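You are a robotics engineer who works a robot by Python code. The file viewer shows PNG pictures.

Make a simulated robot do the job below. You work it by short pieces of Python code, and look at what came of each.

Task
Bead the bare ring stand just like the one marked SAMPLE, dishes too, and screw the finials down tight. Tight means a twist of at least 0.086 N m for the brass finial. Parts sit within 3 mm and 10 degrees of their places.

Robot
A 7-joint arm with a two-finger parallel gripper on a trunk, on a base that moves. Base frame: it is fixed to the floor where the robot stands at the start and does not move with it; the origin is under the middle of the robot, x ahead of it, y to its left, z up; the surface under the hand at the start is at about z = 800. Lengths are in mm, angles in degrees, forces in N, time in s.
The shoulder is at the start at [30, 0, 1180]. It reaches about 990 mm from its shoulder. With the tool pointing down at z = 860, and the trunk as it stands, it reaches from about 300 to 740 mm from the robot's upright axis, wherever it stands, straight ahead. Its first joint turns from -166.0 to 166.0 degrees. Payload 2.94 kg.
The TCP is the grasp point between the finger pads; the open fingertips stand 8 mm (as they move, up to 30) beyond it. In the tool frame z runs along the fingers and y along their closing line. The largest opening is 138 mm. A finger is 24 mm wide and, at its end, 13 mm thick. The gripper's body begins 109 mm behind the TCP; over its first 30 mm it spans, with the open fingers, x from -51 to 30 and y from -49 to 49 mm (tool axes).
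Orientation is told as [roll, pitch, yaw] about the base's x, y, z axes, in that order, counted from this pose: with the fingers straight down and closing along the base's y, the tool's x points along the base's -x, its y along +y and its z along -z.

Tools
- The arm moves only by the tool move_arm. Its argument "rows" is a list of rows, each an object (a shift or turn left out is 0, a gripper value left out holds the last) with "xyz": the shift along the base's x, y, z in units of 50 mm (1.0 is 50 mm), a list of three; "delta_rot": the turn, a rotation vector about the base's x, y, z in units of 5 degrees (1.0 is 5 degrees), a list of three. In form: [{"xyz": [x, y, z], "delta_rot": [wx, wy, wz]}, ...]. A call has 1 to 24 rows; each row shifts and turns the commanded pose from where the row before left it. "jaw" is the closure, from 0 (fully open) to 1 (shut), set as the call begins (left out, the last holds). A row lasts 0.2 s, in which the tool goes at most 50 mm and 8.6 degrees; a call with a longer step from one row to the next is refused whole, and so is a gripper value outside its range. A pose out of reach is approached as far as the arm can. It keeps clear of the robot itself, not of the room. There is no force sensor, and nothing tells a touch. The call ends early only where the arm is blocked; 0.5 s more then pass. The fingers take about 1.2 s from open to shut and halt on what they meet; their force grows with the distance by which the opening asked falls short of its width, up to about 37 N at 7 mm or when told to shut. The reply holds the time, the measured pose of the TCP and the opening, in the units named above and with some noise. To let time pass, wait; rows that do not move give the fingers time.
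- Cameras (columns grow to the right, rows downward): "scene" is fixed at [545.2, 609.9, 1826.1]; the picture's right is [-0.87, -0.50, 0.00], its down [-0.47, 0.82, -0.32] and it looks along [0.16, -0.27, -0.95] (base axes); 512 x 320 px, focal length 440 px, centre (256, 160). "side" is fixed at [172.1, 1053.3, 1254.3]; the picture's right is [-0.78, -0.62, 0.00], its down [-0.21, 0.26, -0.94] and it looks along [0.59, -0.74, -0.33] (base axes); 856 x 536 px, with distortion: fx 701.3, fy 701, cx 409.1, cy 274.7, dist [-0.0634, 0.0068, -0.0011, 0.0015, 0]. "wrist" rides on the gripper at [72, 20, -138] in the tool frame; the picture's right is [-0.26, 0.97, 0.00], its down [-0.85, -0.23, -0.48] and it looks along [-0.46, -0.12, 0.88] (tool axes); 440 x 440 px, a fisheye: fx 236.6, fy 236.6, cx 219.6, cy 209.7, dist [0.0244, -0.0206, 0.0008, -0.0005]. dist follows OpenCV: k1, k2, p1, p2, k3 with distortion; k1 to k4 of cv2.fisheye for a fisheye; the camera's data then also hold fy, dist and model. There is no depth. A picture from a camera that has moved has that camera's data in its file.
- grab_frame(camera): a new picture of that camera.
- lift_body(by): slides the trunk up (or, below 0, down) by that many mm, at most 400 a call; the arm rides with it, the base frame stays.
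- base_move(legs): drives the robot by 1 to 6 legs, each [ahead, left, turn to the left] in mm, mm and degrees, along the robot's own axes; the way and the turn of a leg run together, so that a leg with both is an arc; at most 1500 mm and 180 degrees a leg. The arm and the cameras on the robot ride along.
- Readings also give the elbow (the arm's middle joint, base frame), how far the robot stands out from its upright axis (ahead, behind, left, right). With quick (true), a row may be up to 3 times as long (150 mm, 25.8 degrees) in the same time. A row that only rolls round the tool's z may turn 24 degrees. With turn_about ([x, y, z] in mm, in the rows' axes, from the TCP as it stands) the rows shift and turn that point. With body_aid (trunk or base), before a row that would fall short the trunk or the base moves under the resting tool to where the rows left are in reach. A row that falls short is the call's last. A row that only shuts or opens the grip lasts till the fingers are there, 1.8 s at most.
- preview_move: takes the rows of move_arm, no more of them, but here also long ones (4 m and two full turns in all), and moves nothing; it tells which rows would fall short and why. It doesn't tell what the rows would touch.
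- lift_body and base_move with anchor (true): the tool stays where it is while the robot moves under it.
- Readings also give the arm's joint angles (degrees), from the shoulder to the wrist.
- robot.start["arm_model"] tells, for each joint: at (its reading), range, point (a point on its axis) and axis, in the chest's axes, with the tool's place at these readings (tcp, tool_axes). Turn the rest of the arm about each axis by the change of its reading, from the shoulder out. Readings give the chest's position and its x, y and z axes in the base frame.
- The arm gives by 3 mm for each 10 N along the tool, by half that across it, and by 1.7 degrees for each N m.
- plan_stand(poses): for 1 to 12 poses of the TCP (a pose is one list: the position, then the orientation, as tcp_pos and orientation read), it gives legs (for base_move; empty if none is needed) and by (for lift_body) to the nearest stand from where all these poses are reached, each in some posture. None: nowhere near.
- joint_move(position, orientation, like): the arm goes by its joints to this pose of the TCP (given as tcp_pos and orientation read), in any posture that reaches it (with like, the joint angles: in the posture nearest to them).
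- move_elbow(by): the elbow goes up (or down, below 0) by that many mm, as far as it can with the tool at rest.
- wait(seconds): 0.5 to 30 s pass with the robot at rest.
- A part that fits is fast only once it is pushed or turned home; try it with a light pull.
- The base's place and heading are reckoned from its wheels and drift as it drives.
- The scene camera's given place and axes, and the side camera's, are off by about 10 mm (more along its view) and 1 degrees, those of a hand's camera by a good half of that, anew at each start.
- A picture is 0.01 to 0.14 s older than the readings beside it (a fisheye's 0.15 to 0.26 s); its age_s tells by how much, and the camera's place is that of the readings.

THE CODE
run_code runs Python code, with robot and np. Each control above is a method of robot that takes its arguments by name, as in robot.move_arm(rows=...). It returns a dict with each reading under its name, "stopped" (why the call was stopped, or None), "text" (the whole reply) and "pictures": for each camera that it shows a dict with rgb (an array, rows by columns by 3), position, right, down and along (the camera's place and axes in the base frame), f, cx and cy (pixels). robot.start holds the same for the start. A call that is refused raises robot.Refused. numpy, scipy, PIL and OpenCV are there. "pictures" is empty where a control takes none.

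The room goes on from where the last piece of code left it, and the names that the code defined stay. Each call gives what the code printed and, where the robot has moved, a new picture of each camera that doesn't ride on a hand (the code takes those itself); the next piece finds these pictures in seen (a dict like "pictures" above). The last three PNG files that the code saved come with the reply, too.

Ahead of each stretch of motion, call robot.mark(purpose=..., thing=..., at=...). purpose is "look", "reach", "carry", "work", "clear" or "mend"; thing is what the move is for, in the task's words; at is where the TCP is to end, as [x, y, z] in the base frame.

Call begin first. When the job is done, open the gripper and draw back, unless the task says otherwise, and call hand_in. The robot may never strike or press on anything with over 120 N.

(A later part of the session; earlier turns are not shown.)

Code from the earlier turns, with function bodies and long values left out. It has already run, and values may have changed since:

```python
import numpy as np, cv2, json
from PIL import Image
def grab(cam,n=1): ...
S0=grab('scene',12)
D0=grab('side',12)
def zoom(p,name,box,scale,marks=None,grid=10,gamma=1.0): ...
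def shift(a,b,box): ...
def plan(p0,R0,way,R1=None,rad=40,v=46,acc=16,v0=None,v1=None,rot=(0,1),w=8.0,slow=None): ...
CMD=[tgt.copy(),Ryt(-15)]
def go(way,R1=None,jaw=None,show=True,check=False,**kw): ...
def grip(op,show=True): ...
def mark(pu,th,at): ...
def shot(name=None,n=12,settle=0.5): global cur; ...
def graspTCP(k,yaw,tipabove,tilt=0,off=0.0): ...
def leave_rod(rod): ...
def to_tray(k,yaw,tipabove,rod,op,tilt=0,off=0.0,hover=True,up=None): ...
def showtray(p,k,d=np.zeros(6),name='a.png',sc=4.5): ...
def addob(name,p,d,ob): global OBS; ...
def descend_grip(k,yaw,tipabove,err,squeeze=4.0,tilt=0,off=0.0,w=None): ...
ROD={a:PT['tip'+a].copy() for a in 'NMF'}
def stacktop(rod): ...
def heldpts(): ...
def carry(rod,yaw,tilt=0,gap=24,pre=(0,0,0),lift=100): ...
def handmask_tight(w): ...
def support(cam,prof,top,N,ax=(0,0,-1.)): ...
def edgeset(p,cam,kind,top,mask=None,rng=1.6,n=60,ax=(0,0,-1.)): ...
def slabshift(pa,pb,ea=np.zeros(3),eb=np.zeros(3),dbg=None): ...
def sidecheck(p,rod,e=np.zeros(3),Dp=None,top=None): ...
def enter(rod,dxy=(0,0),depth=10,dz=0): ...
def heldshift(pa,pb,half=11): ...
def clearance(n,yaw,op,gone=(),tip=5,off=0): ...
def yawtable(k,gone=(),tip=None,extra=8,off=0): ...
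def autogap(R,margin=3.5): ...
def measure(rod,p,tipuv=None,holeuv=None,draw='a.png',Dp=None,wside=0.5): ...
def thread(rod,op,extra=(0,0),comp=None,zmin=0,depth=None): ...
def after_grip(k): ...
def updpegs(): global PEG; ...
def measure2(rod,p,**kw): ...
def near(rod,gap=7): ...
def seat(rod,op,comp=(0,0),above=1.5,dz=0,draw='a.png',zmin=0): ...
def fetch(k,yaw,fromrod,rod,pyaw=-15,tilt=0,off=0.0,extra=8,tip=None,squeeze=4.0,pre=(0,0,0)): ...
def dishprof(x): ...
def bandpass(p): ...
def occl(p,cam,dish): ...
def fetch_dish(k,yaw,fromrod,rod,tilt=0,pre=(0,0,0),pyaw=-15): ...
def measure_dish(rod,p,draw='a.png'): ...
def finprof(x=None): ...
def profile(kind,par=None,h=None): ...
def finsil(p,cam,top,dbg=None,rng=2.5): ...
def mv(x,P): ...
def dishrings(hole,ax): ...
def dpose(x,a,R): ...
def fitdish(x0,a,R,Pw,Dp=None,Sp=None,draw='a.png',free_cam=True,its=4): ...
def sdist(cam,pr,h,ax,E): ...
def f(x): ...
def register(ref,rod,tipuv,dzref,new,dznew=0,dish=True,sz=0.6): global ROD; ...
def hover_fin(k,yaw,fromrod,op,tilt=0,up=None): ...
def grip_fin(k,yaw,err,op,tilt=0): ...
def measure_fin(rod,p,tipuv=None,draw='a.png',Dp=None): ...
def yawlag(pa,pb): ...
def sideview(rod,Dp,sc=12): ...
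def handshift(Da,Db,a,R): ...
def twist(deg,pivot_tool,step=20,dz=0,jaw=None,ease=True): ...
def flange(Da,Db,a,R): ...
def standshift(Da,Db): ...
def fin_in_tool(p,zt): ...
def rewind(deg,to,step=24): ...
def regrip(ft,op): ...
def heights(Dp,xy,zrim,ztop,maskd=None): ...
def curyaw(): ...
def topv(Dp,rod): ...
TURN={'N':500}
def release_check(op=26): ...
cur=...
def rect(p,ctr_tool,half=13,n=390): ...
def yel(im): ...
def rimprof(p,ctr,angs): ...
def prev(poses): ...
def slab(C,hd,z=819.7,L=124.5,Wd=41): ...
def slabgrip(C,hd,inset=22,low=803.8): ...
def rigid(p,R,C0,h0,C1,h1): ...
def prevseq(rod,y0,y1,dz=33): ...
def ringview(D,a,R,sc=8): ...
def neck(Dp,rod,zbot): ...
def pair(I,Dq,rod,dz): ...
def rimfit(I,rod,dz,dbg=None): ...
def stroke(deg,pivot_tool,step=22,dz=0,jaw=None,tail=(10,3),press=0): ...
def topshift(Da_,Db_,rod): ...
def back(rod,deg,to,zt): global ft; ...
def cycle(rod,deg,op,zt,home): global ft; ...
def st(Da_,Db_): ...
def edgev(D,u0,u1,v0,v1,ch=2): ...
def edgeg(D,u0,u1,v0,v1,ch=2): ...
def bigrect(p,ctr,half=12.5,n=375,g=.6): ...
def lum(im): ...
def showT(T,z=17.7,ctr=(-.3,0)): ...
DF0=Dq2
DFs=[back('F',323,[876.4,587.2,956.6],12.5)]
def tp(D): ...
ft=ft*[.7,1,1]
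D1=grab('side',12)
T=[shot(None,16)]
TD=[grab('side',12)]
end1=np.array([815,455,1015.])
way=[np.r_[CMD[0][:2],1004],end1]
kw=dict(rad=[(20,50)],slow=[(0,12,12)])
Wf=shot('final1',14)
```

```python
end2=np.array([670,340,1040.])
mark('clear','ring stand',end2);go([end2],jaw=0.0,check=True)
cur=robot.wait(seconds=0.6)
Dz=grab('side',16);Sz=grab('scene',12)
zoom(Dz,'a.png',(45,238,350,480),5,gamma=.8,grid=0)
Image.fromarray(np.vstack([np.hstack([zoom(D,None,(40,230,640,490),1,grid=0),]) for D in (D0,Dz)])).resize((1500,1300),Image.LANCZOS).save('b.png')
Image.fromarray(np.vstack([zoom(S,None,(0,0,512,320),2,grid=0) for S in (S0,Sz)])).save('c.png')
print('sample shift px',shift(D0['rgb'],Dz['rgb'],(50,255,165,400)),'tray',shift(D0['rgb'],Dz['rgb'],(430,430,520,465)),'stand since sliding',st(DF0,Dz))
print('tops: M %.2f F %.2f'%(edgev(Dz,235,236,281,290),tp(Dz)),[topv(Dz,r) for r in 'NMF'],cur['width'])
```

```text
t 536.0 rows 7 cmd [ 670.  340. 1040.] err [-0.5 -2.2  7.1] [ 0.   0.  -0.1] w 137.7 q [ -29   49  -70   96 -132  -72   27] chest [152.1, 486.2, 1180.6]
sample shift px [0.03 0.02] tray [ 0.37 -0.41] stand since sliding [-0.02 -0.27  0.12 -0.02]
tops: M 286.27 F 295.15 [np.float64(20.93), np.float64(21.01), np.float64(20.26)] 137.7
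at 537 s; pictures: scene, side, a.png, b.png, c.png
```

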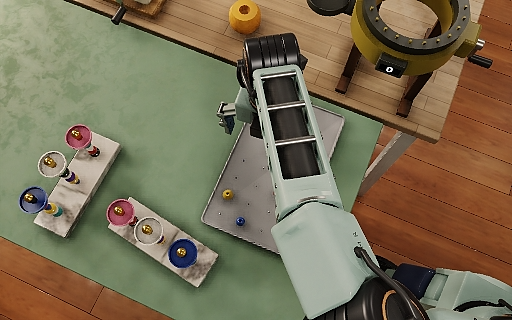

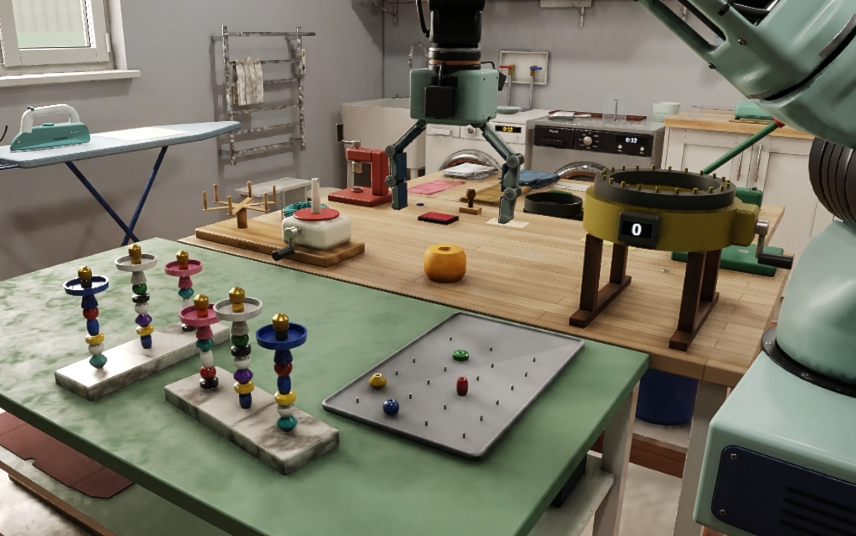

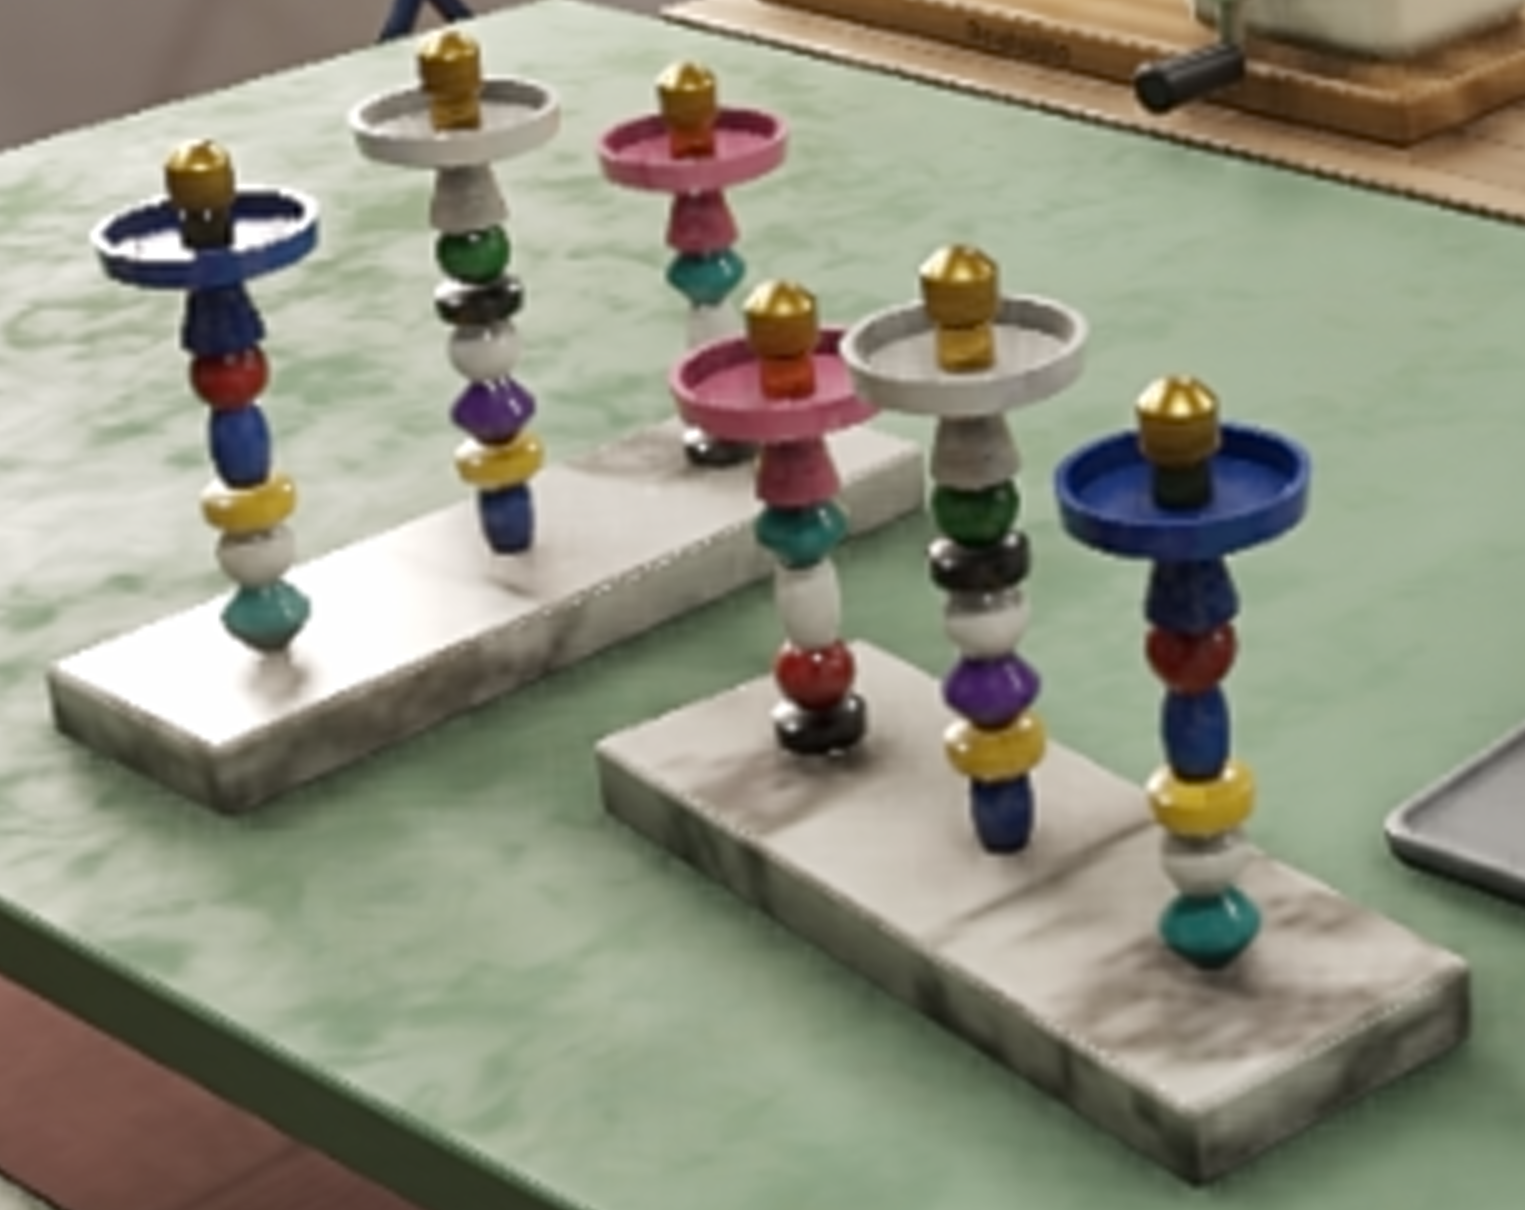

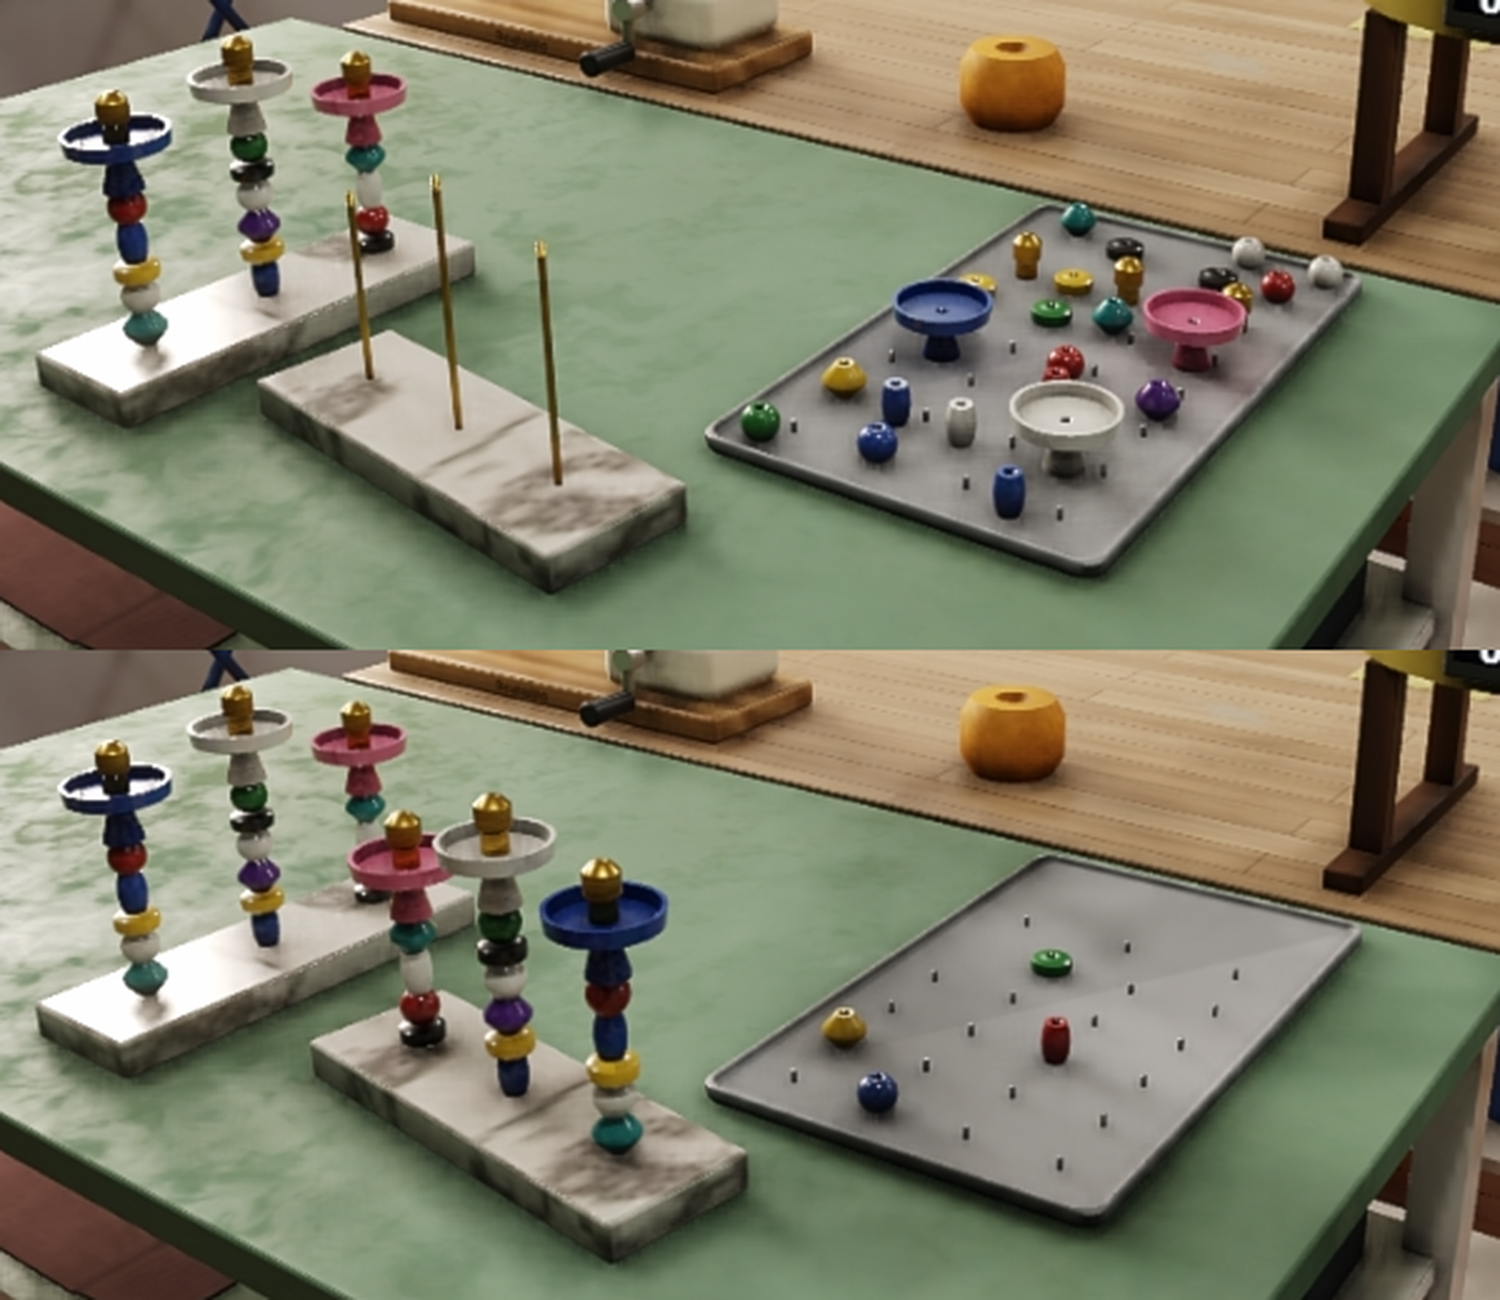

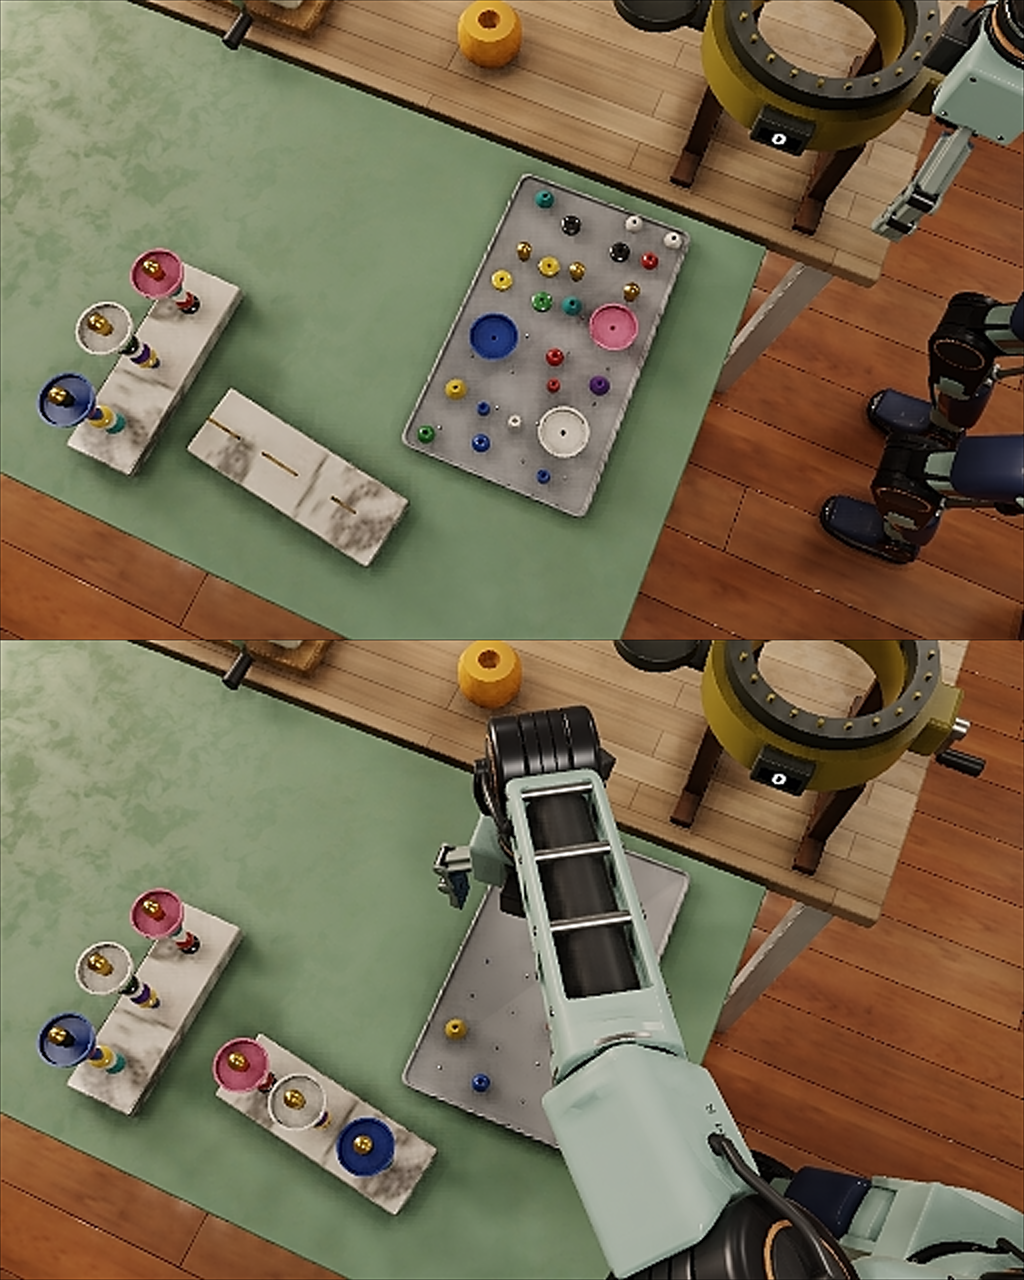

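Request:
hand_in()

```text
Handed in.
```

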